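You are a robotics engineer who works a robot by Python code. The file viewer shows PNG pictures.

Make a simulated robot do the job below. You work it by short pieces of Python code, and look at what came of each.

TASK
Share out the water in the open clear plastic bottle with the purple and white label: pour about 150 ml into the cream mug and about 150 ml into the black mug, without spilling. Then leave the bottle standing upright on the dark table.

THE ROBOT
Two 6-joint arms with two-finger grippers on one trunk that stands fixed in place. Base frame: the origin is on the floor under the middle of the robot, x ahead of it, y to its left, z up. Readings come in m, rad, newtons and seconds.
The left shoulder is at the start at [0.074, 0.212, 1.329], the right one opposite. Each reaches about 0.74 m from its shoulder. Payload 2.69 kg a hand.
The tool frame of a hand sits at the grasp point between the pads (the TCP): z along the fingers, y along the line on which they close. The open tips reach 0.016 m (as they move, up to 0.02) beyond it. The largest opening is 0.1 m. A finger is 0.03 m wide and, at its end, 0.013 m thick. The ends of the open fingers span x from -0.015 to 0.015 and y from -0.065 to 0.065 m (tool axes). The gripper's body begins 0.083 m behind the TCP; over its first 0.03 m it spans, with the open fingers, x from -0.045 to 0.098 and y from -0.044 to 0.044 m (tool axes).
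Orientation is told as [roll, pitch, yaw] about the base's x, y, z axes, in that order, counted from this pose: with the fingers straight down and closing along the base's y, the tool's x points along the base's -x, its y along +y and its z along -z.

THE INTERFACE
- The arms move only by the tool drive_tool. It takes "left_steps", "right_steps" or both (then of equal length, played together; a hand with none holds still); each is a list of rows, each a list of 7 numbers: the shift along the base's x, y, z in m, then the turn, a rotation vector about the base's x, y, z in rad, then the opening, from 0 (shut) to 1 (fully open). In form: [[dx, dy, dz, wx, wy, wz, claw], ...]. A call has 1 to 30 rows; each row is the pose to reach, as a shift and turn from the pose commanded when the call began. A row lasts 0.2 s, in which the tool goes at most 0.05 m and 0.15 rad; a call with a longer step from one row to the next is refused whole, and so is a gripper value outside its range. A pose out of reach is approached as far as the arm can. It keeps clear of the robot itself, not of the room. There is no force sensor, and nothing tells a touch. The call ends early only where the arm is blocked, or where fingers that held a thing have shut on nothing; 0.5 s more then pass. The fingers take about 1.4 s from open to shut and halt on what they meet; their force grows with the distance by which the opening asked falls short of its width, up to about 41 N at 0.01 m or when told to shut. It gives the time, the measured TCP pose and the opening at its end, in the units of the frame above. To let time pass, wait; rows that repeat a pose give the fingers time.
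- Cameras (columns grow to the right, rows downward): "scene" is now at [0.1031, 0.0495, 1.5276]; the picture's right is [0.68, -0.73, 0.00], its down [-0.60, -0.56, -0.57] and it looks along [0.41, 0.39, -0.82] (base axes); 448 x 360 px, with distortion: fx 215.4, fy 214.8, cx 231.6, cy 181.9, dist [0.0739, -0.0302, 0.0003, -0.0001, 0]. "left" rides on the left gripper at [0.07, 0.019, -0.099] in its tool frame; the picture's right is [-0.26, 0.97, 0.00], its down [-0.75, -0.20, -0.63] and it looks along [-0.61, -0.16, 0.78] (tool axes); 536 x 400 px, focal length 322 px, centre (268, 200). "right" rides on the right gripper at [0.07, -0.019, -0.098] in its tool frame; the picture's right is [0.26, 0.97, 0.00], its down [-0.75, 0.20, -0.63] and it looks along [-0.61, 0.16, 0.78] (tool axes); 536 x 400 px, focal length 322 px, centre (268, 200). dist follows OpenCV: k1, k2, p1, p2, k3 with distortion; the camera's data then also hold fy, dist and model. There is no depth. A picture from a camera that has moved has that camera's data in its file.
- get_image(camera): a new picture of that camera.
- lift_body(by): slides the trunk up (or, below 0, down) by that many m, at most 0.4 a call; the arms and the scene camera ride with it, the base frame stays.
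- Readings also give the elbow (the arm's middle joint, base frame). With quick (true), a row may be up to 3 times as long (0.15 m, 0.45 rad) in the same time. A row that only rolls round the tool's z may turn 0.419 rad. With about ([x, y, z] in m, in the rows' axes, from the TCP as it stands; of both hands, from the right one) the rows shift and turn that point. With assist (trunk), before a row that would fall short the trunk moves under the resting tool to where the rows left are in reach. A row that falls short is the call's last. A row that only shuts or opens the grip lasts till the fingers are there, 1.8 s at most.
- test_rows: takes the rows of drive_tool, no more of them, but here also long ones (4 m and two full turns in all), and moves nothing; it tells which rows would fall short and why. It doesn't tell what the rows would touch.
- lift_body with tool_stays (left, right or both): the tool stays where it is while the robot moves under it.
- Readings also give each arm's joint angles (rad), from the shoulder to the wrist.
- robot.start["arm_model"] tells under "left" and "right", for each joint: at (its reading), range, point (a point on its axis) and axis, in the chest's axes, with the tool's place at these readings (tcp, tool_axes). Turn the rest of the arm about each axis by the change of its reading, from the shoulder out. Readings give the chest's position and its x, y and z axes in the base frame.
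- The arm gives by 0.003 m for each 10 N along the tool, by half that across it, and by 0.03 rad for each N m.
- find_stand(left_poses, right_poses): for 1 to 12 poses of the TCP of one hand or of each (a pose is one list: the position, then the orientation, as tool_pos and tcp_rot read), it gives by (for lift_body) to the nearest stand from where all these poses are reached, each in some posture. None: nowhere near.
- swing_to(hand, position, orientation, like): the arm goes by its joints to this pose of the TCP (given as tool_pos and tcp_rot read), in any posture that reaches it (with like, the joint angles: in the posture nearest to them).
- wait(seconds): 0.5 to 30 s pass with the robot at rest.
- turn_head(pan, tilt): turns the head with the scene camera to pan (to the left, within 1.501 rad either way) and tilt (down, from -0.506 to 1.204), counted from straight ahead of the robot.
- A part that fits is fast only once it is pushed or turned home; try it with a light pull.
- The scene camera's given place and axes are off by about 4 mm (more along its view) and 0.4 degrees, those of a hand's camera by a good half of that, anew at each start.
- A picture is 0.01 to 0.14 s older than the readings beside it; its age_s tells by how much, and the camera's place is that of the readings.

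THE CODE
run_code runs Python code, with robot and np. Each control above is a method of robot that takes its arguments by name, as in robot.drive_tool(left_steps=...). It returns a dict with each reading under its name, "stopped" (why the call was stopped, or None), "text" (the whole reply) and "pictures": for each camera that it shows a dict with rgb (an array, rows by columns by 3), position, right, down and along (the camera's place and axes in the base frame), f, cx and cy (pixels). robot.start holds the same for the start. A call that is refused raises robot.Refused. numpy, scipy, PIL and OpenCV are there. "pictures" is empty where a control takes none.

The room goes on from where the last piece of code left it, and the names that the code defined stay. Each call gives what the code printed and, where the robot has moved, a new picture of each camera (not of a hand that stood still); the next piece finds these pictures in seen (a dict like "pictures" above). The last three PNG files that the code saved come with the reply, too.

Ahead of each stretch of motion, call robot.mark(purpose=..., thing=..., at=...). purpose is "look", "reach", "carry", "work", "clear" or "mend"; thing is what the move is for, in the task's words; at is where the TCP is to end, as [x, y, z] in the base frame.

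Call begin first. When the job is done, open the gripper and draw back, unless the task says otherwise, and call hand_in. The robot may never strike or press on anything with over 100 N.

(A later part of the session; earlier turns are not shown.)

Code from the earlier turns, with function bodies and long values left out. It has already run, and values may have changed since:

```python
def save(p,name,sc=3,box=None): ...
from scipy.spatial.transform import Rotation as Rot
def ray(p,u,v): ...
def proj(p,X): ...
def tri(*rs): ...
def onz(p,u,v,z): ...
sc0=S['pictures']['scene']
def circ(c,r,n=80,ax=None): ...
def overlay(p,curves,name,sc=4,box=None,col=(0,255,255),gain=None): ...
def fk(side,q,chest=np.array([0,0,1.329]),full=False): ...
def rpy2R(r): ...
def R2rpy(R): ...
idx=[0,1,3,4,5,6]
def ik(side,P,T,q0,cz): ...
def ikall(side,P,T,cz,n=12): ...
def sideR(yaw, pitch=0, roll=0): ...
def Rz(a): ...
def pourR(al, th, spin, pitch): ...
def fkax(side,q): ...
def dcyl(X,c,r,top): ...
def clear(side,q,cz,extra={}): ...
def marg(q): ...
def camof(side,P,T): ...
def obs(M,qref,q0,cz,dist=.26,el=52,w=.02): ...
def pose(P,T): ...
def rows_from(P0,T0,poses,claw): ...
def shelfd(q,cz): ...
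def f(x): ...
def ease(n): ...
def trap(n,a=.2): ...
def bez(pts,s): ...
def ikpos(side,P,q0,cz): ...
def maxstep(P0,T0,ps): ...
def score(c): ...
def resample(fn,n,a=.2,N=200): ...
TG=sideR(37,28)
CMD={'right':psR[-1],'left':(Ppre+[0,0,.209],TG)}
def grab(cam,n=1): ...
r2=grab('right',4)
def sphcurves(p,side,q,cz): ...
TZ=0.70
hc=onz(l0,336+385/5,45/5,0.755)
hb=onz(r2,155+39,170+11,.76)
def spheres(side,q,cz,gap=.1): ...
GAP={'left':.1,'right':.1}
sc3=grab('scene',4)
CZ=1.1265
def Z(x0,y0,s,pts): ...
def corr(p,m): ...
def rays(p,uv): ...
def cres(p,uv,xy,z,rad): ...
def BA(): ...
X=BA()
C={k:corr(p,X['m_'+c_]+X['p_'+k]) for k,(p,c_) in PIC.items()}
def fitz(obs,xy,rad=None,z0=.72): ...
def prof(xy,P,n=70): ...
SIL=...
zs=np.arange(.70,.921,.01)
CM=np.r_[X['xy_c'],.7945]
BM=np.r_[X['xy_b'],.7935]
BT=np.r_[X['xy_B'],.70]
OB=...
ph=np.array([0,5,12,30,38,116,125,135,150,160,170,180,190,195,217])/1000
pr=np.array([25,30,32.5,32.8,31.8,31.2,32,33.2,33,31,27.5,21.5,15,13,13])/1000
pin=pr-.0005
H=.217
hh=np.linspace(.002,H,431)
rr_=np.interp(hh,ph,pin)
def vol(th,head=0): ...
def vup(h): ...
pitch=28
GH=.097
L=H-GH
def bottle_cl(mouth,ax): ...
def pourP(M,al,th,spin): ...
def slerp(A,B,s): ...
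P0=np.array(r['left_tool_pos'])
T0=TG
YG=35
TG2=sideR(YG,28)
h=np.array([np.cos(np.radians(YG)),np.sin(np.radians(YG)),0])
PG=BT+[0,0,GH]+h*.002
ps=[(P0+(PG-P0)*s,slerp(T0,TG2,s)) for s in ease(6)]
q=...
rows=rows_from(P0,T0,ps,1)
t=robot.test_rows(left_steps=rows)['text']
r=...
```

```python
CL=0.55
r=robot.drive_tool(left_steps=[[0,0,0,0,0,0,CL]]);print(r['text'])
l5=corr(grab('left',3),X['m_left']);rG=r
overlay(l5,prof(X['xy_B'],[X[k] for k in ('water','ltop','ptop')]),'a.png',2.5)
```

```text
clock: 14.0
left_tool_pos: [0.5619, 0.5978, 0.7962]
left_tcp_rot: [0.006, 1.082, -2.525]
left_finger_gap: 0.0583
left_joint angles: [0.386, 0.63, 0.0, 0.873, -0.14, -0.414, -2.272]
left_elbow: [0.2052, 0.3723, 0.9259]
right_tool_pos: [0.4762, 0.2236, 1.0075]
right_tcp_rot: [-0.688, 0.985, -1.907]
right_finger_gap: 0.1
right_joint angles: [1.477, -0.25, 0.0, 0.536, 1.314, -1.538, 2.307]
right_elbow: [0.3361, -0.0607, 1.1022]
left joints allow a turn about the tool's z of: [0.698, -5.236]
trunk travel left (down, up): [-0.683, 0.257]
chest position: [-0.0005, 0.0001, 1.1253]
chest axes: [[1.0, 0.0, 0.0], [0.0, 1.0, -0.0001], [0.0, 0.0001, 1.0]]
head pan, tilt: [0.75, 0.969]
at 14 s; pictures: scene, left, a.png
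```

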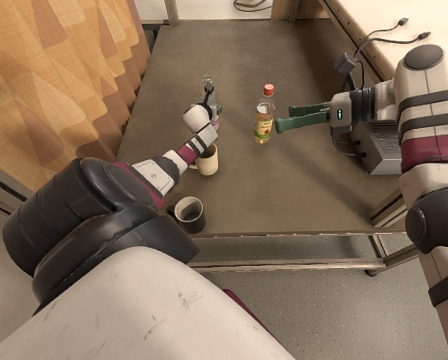

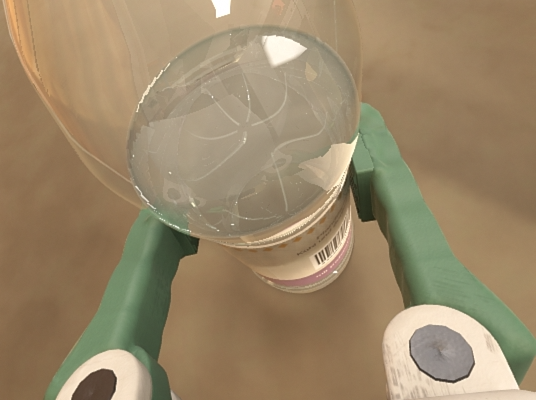

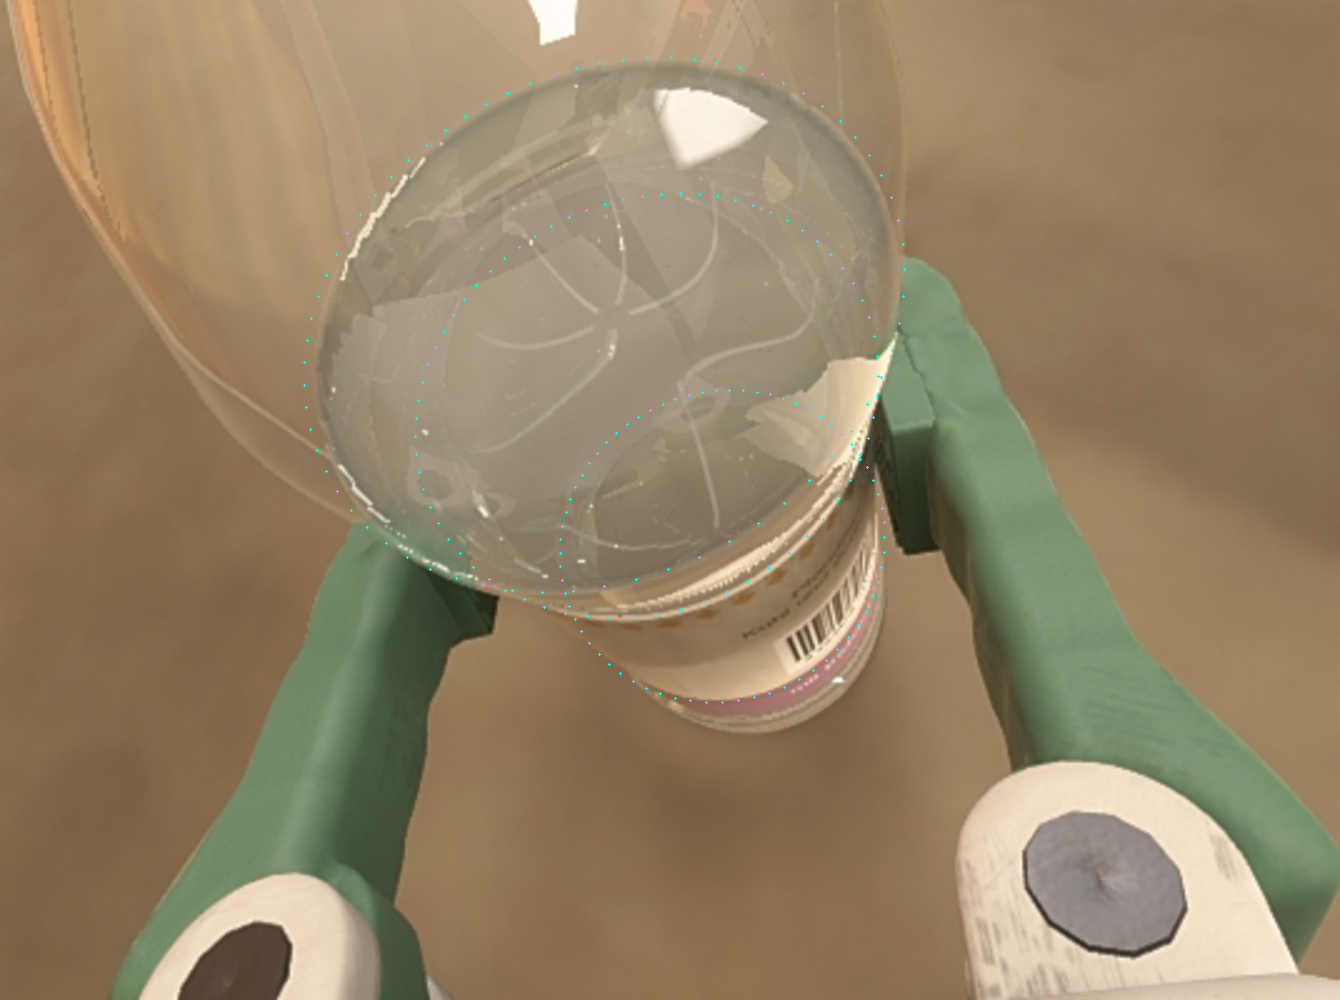

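```python
GAP['left']=.059;CZ=1.1255
PGm=np.array(rG['left_tool_pos']);TGm=rpy2R(rG['left_tcp_rot'])
axT=TGm.T@[0,0,1.];mouthT=TGm.T@(BT+[0,0,H]-PGm);print(axT,mouthT,Rot.from_matrix(TGm@TG2.T).as_rotvec())
def bot(P,T): return P+T@mouthT,T@axT
def pourP(M,al,th,spin,dz=0,db=0):
    T,ax=pourR(al,th,spin,pitch);a=np.radians(al);d=np.array([np.cos(a),np.sin(a),0])
    up=np.interp(th,[58,68,78,86,95],[.09,.066,.049,.044,.042])+dz;back=.012+db
    return M+[0,0,up]-d*back-T@mouthT,T
def check(ps,q,thr=.04,every=1):
    q=np.array(q)
    for i,(P,T) in enumerate(ps):
        q,e=ik('left',P,T,q,CZ);m,ax=bot(P,T)
        if i%every==0 or i==len(ps)-1:
            print(i,P.round(3),'tilt %.0f'%np.degrees(np.arccos(ax[2])),q[idx].round(2),'e%.3f'%e,{k:v for k,v in clear('left',q,CZ).items() if v[0]<thr},{k:v for k,v in bottle_cl(m,ax).items() if v<thr})
    return q
ALc,SPc=-79,5
P1=PGm+[-.004,-.002,.03]
Pe,Te=pourP(CM,ALc,70,SPc)
def path(s):
    P=bez([P1,P1+[-.03,-.005,.025],Pe+[.07,.015,.025],Pe],s)
    th=70*s**1.5;al=(YG-90+SPc)+(ALc-(YG-90+SPc))*s
    return P,pourR(al,th,SPc,pitch)[0]
psC=resample(path,18,.3);check(psC,rG['left_joint angles']);print(maxstep(P1,TG2,psC))
print(robot.test_rows(left_steps=rows_from(PGm,TG2,[(P1,TG2)]+psC+[pourP(CM,ALc,t,SPc) for t in (75,80,85,88)],CL))['text'])
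check([pourP(CM,ALc,t,SPc) for t in (75,80,85,88)],[-.5,.7,0,1.6,-1.5,-.6,-2])
```

```text
[ 0.8829  0.0028 -0.4696] [ 0.1061 -0.0002 -0.0578] [-0.0024 -0.0015  0.0004]
0 [0.556 0.596 0.828] tilt 0 [ 0.33  0.68  1.08 -0.03 -0.57 -2.34] e0.000 {} {'table': 0.031}
1 [0.551 0.595 0.831] tilt 1 [ 0.3   0.7   1.13 -0.   -0.58 -2.38] e0.000 {} {'table': 0.034}
2 [0.544 0.594 0.834] tilt 3 [ 0.26  0.71  1.2   0.03 -0.61 -2.43] e0.000 {} {'table': 0.037}
3 [0.534 0.593 0.837] tilt 7 [ 0.22  0.74  1.27  0.05 -0.63 -2.48] e0.000 {} {'table': 0.039}
4 [0.521 0.592 0.839] tilt 11 [ 0.16  0.76  1.34  0.05 -0.65 -2.54] e0.000 {} {}
5 [0.506 0.591 0.84 ] tilt 17 [ 0.1   0.78  1.41  0.04 -0.66 -2.6 ] e0.000 {} {}
6 [0.491 0.59  0.84 ] tilt 22 [ 0.04  0.79  1.46 -0.   -0.66 -2.64] e0.000 {} {}
7 [0.476 0.589 0.839] tilt 28 [-0.02  0.79  1.51 -0.06 -0.65 -2.68] e0.000 {} {}
8 [0.461 0.588 0.837] tilt 34 [-0.08  0.8   1.54 -0.13 -0.64 -2.71] e0.000 {} {}
9 [0.447 0.587 0.834] tilt 39 [-0.13  0.79  1.56 -0.22 -0.61 -2.72] e0.000 {'cream': (0.038, 'fing')} {}
10 [0.433 0.585 0.832] tilt 45 [-0.19  0.79  1.57 -0.33 -0.58 -2.72] e0.000 {'cream': (0.033, 'fing')} {}
11 [0.42  0.583 0.828] tilt 51 [-0.24  0.78  1.56 -0.46 -0.54 -2.7 ] e0.000 {'cream': (0.03, 'fing'), 'chandle': (0.035, 'hand')} {}
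12 [0.407 0.582 0.825] tilt 57 [-0.28  0.77  1.54 -0.62 -0.5  -2.63] e0.000 {'cream': (0.031, 'fing'), 'chandle': (0.028, 'hand')} {}
13 [0.397 0.58  0.821] tilt 61 [-0.32  0.77  1.52 -0.78 -0.47 -2.55] e0.000 {'cream': (0.035, 'fing'), 'chandle': (0.022, 'fing')} {'cream': 0.035}
14 [0.389 0.578 0.819] tilt 65 [-0.35  0.78  1.49 -0.92 -0.46 -2.47] e0.000 {'cream': (0.039, 'fing'), 'chandle': (0.02, 'fing')} {'cream': 0.029}
15 [0.383 0.577 0.817] tilt 68 [-0.36  0.78  1.48 -1.03 -0.45 -2.4 ] e0.000 {'cream': (0.034, 'cam'), 'chandle': (0.019, 'fing')} {'cream': 0.024}
16 [0.38  0.577 0.816] tilt 70 [-0.37  0.78  1.47 -1.09 -0.45 -2.36] e0.000 {'cream': (0.031, 'cam'), 'chandle': (0.019, 'fing')} {'cream': 0.021, 'chandle': 0.037}
17 [0.379 0.576 0.815] tilt 70 [-0.38  0.79  1.46 -1.11 -0.45 -2.35] e0.000 {'cream': (0.03, 'cam'), 'chandle': (0.019, 'fing')} {'cream': 0.02, 'chandle': 0.035}
(np.float64(0.015116145907694523), 0.10622006496009818)
every row is in reach
0 [0.378 0.579 0.817] tilt 75 [-0.37  0.78  1.43 -1.2  -0.47 -2.33] e0.000 {'cream': (0.023, 'cam'), 'chandle': (0.023, 'fing')} {'cream': 0.019, 'chandle': 0.035}
1 [0.378 0.582 0.821] tilt 80 [-0.37  0.78  1.41 -1.28 -0.5  -2.34] e0.000 {'cream': (0.017, 'cam'), 'chandle': (0.025, 'hand')} {'cream': 0.021, 'chandle': 0.034}
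2 [0.377 0.583 0.828] tilt 85 [-0.36  0.79  1.41 -1.32 -0.53 -2.37] e0.000 {'cream': (0.015, 'cam'), 'chandle': (0.024, 'cam')} {'cream': 0.021, 'chandle': 0.036}
3 [0.377 0.583 0.833] tilt 88 [-0.36  0.79  1.41 -1.35 -0.55 -2.39] e0.000 {'cream': (0.014, 'cam'), 'chandle': (0.022, 'cam')} {'cream': 0.022, 'chandle': 0.038}
at 14 s; pictures: scene
```

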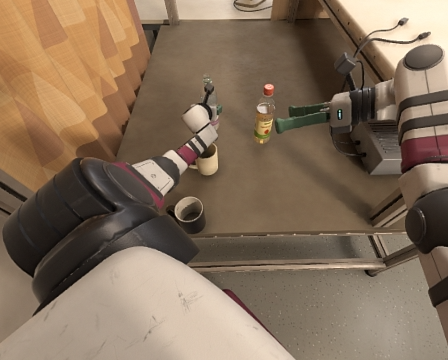

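```python
CMD['left']=(PGm,TG2)
def goL(ps,claw=None,right=None,show=True):
    global r
    kw=dict(left_steps=rows_from(*CMD['left'],ps,CL if claw is None else claw))
    if right: kw['right_steps']=rows_from(*CMD['right'],right,1)
    r=robot.drive_tool(**kw);CMD['left']=ps[-1]
    if right: CMD['right']=right[-1]
    P=np.array(r['left_tool_pos']);T=rpy2R(r['left_tcp_rot']);m,ax=bot(P,T)
    if show or r['stopped']: print('t',r['clock'],'stopped',r['stopped'],'err',P-ps[-1][0],Rot.from_matrix(T@ps[-1][1].T).as_rotvec(),'gap',r['left_finger_gap'],'tilt %.2f'%np.degrees(np.arccos(ax[2])),'mouth',m,r['left_joint angles'])
    return r
robot.mark(purpose='carry',thing='the bottle, to the cream mug',at=[float(x) for x in Pe])
goL([(PGm+(P1-PGm)*s,TG2) for s in ease(4)])
l6=corr(grab('left',3),X['m_left'])
def botcurves(r,P=((.1364,.0328),(.1163,.0304),(.0569,.0319))):
    m,ax=bot(np.array(r['left_tool_pos']),rpy2R(r['left_tcp_rot']))
    return [circ(m-ax*(H-h),rad,50,ax) for h,rad in P]
overlay(l6,botcurves(r),'a.png',2.5)
```

```text
t 15.7 stopped None err [-0.0004  0.0005  0.0004] [-0.0047  0.0017  0.0004] gap 0.0583 tilt 0.23 mouth [0.5566 0.5963 0.9474] [0.339, 0.675, 0.0, 1.072, -0.045, -0.569, -2.327]
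at 16 s; pictures: scene, left, a.png
```

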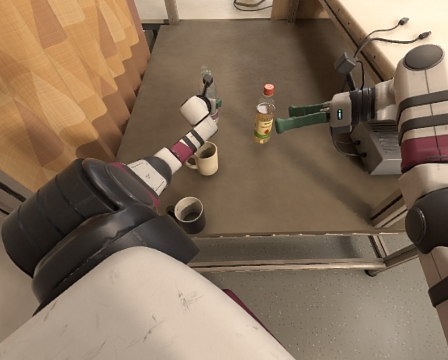

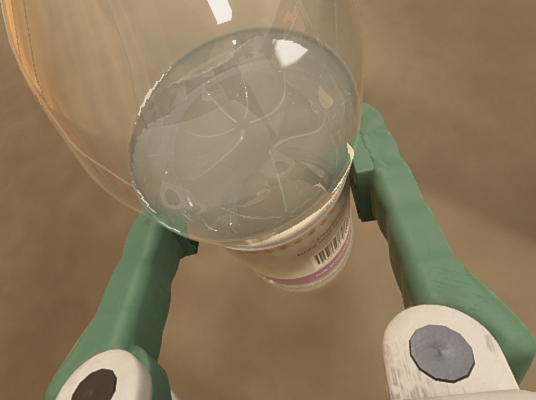

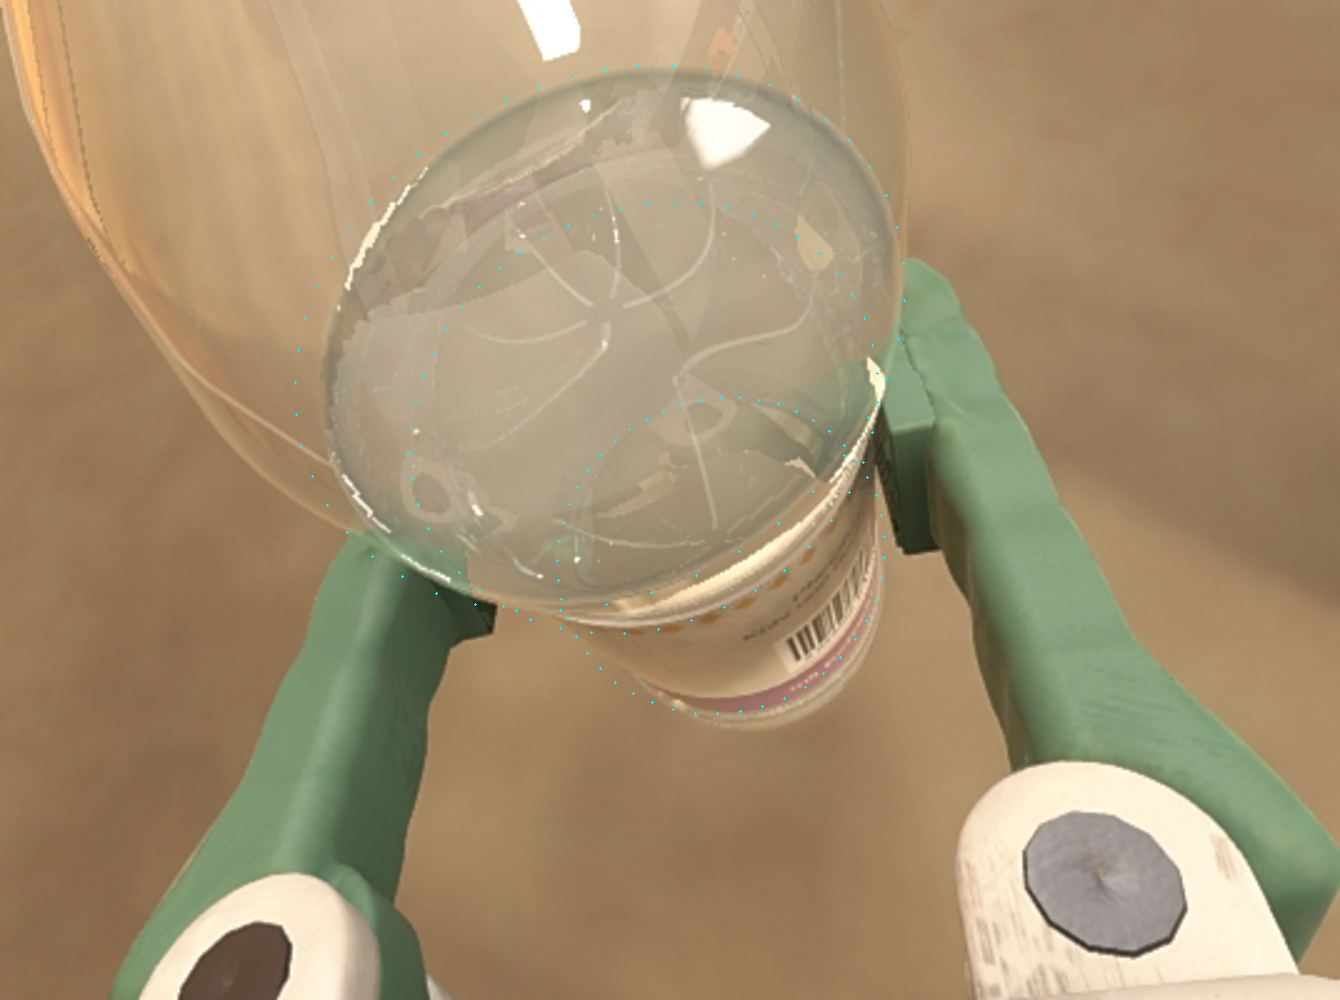

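```python
psC=resample(path,22,.35)
goL(psC)
l7=corr(grab('left',2),X['m_left']);r7=corr(grab('right',4),X['m_right']+X['p_r3']);s7=corr(grab('scene',2),X['m_scene'])
BP=((H,.013),(.198,.0165),(.15,.033),(.1163,.0304),(.0377,.0319))
overlay(r7,botcurves(r,BP)+[circ(CM,.0378)],'a.png',7,(220,0,380,170));overlay(s7,botcurves(r,BP)+[circ(CM,.0378)],'b.png',10,(140,90,250,190));save(l7,'c.png',2)
```

```text
t 20.4 stopped stopped in row 18 (left hand): the arm was blocked; the commanded pose is now the measured one err [0.0335 0.0016 0.0103] [-0.2253 -0.0623  0.0645] gap 0.0583 tilt 56.79 mouth [0.4361 0.4801 0.8925] [-0.26, 0.737, 0.0, 1.494, -0.709, -0.475, -2.587]
at 20 s; pictures: scene, left, a.png, b.png, c.png
```

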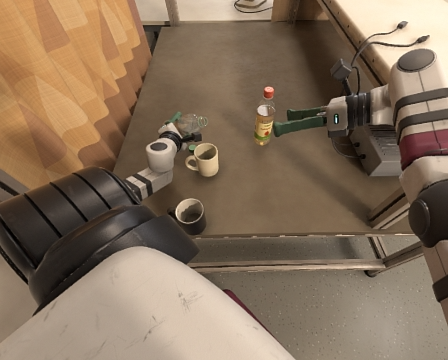

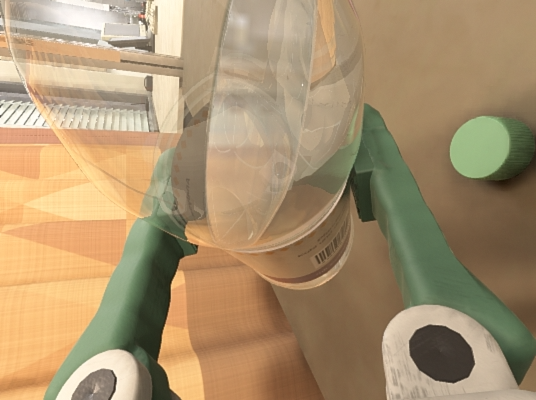

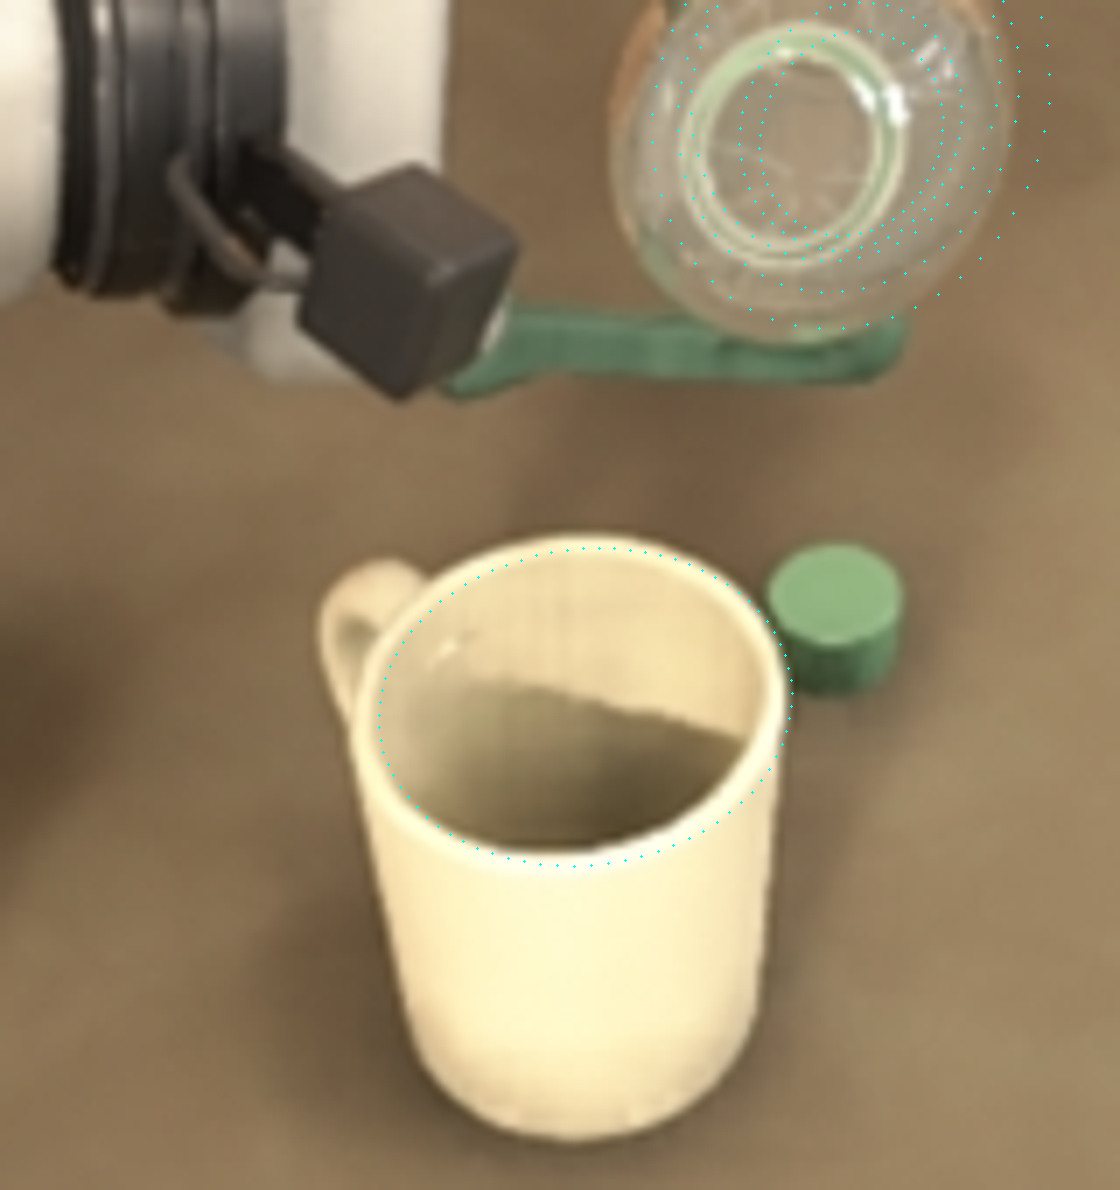

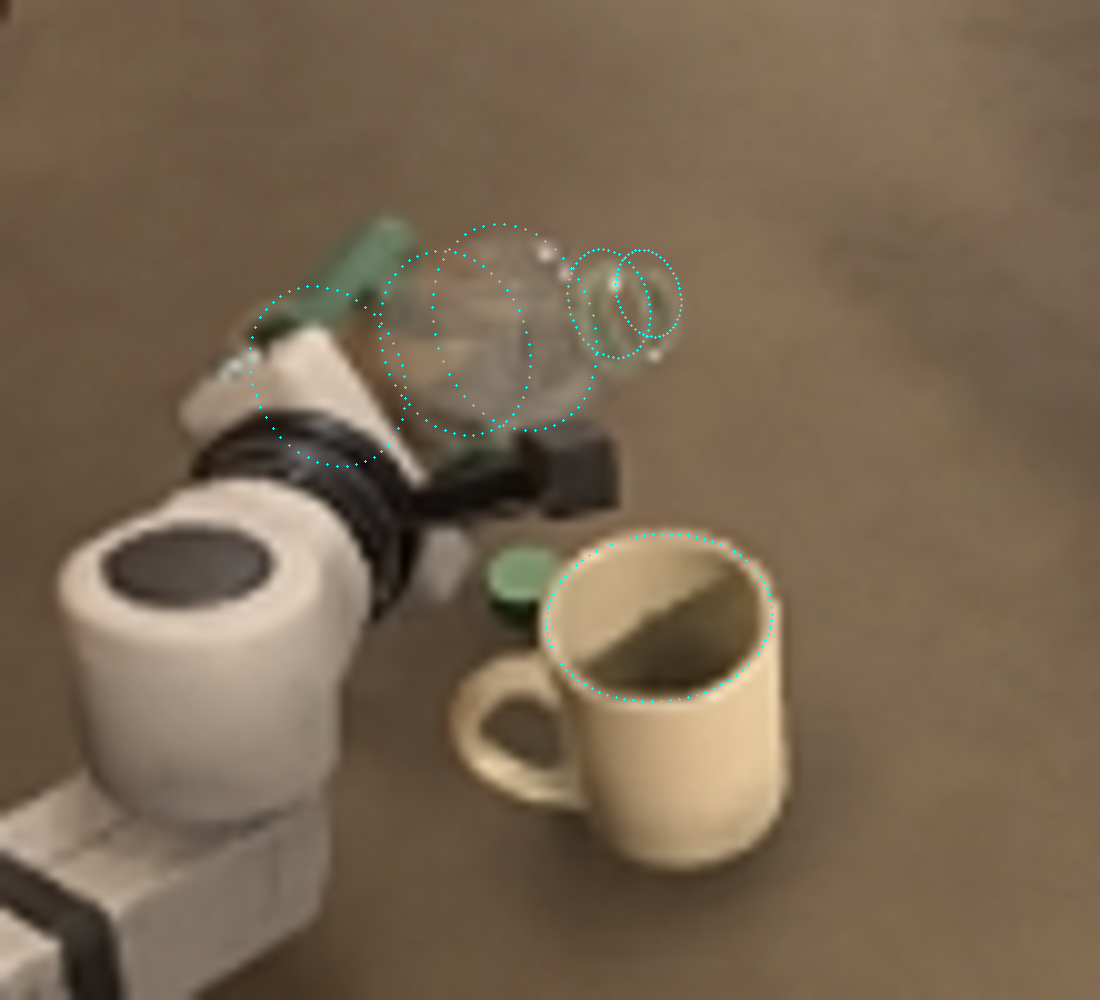

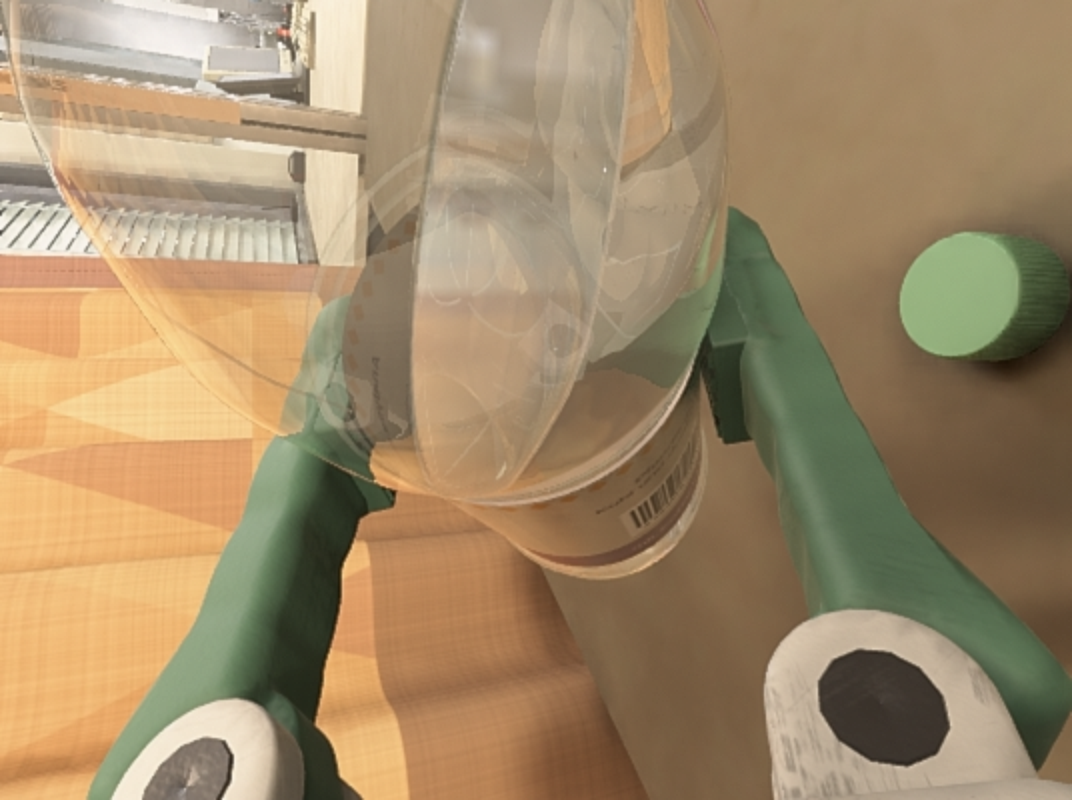

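```python
print(r['text'])
CMD['left']=(np.array(r['left_tool_pos']),rpy2R(r['left_tcp_rot']))
save(r7,'a.png',2.5);save(r2,'b.png',5,(0,0,260,260));save(s7,'c.png',3)
```

```text
clock: 20.4
left_tool_pos: [0.4123, 0.5779, 0.8258]
left_tcp_rot: [-1.211, 0.474, 2.376]
left_finger_gap: 0.0583
left_joint angles: [-0.26, 0.737, 0.0, 1.494, -0.709, -0.475, -2.587]
left_elbow: [0.0205, 0.4067, 0.9254]
right_tool_pos: [0.4753, 0.2275, 1.0066]
right_tcp_rot: [-0.697, 0.985, -1.915]
right_finger_gap: 0.1
right_joint angles: [1.531, -0.251, 0.0, 0.391, 1.346, -1.499, 2.218]
right_elbow: [0.3366, -0.0581, 1.1254]
left joints allow a turn about the tool's z of: [0.349, -5.585]
trunk travel left (down, up): [-0.694, 0.246]
chest position: [0.0008, 0.0005, 1.1359]
chest axes: [[1.0, 0.0025, -0.0011], [-0.0025, 1.0, -0.0006], [0.0011, 0.0006, 1.0]]
head pan, tilt: [0.75, 0.969]
stopped in row 18 (left hand): the arm was blocked; the commanded pose is now the measured one
at 20 s; pictures: a.png, b.png, c.png
```

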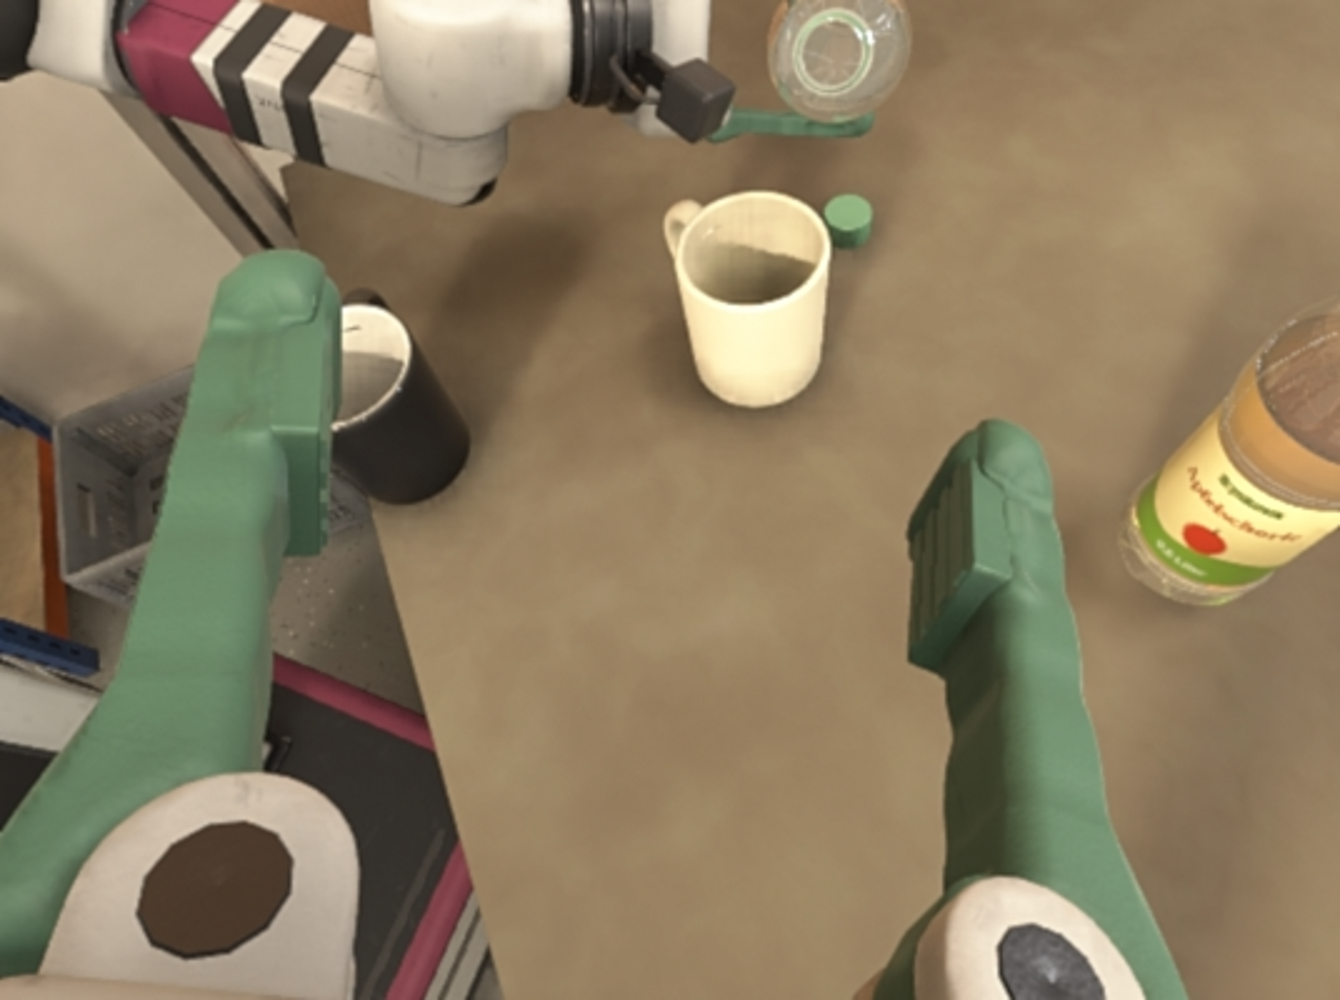

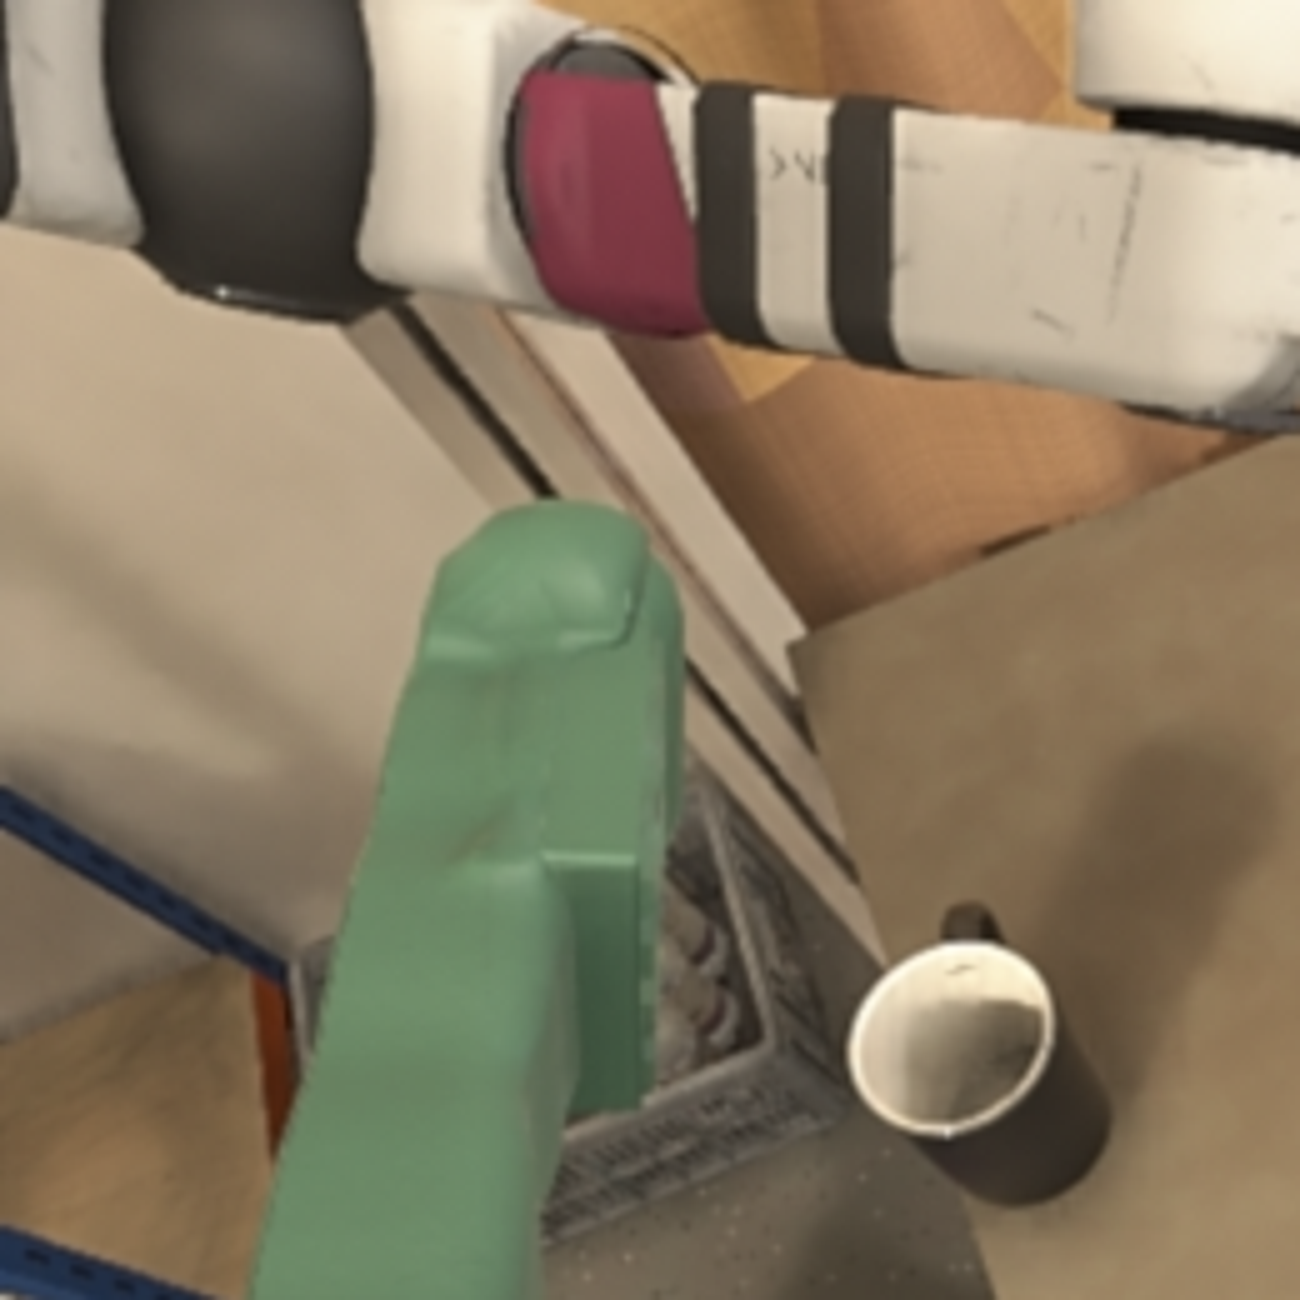

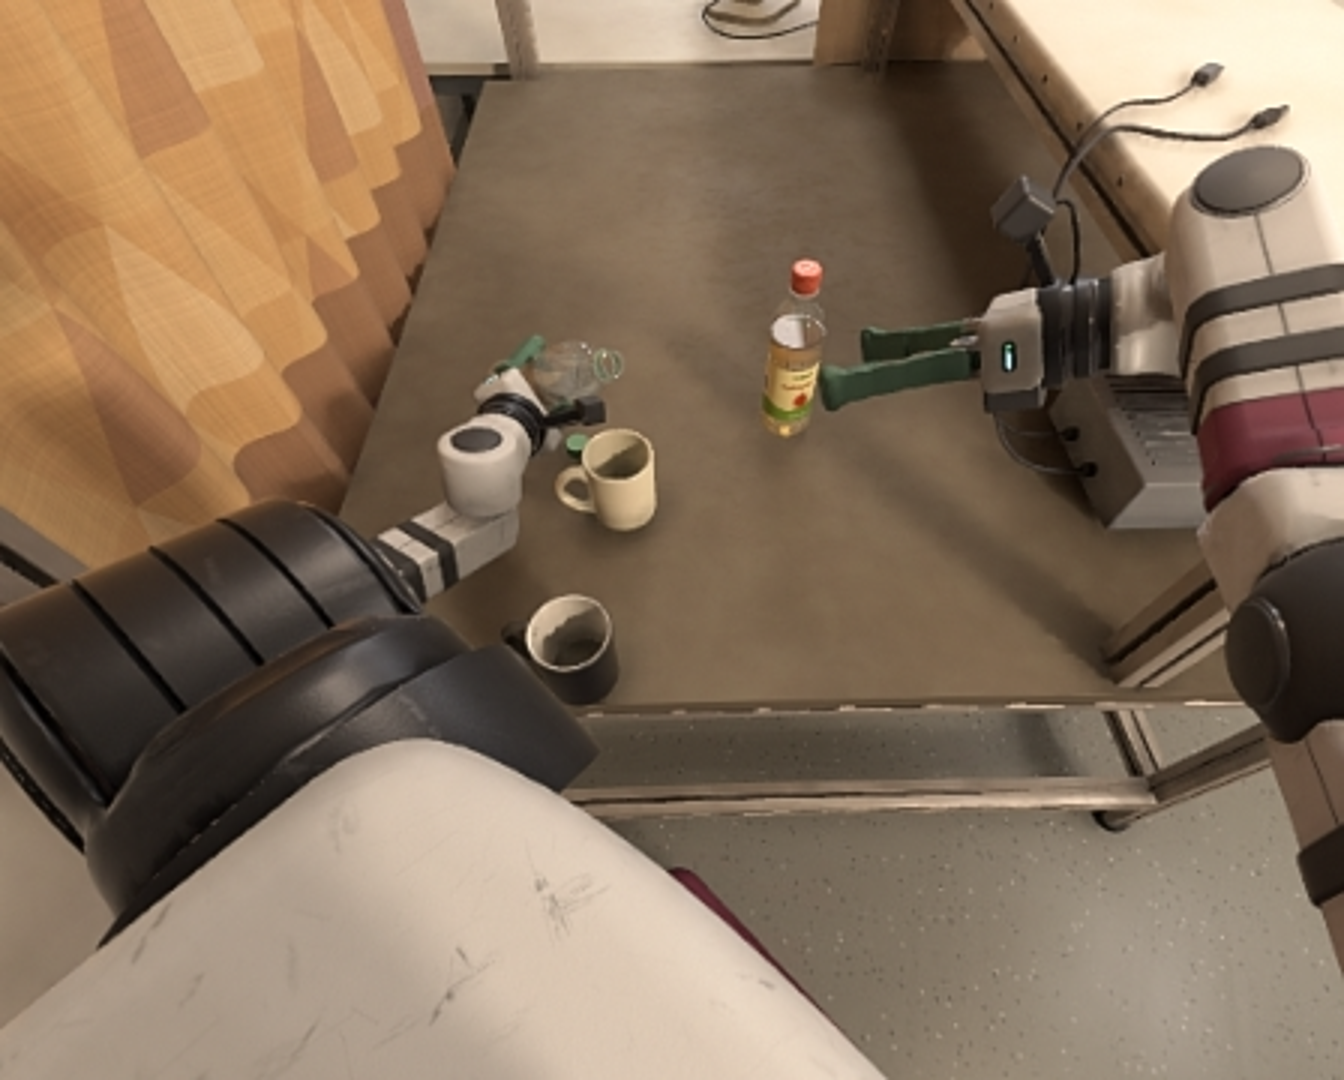

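```python
def az(p,uv):
    d=rays(p,uv);return p['position'][:2],np.degrees(np.arctan2(d[:,1],d[:,0]))
print('r2 left',az(C['r2'],Z(0,0,5,[(340,322),(490,508),(690,740),(880,955)])))
print('r2 slot',az(C['r2'],Z(0,0,5,[(402,312),(550,495),(690,668),(855,872)])))
print('r2 right',az(C['r2'],Z(0,0,5,[(485,312),(640,520),(800,735)])))
print('r2 curtain edge',az(C['r2'],Z(0,0,5,[(607,335),(803,620)])))
print('r7',az(r7,Z(0,0,2.5,[(103,98),(240,255),(155,112),(270,248),(232,135),(288,205)])))
print('sc right',az(s7,Z(0,0,3,[(0,506),(92,573)])),'slot',az(s7,Z(0,0,3,[(0,548),(52,584)])))
print('sc3',az(C['sc3'],Z(0,0,3,[(0,506),(92,573),(0,548),(55,588)])))
print('corner',onz(C['r2'],787/5,647/5,.70),onz(r7,280/2.5,168/2.5,.70),onz(C['r2'],1290/5,437/5,.70),onz(C['r2'],995/5,1295/5,.70))
def xl(o1,a1,o2,a2):
    d1=np.array([np.cos(np.radians(a1)),np.sin(np.radians(a1))]);d2=np.array([np.cos(np.radians(a2)),np.sin(np.radians(a2))])
    t=np.linalg.solve(np.c_[d1,-d2],o2-o1);return o1+d1*t[0]
a=(255*(sc0['rgb']/255.)**.6).astype(np.uint8);save(a,'a.png',9,(0,155,60,290))
a=(255*(r7['rgb']/255.)**.7).astype(np.uint8);save(a,'b.png',7,(0,0,170,130))
```

```text
r2 left (array([0.5104, 0.1756]), array([153.1673, 153.3915, 153.3373, 153.0539]))
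r2 slot (array([0.5104, 0.1756]), array([151.3884, 151.3437, 151.2846, 151.189 ]))
r2 right (array([0.5104, 0.1756]), array([149.1712, 149.1591, 149.1498]))
r2 curtain edge (array([0.5104, 0.1756]), array([146.121 , 145.9303]))
r7 (array([0.5089, 0.1773]), array([153.8101, 153.7424, 151.9475, 151.6915, 148.9398, 148.6726]))
sc right (array([0.1021, 0.05  ]), array([102.5857, 102.7646])) slot (array([0.1021, 0.05  ]), array([104.7495, 104.9092]))
sc3 (array([0.101 , 0.0489]), array([102.4049, 102.5741, 104.5655, 104.8402]))
corner [-0.0151  0.514   0.7   ] [-0.0206  0.5136  0.7   ] [0.1811 0.7113 0.7   ] [0.2424 0.253  0.7   ]
at 20 s; pictures: a.png, b.png
```

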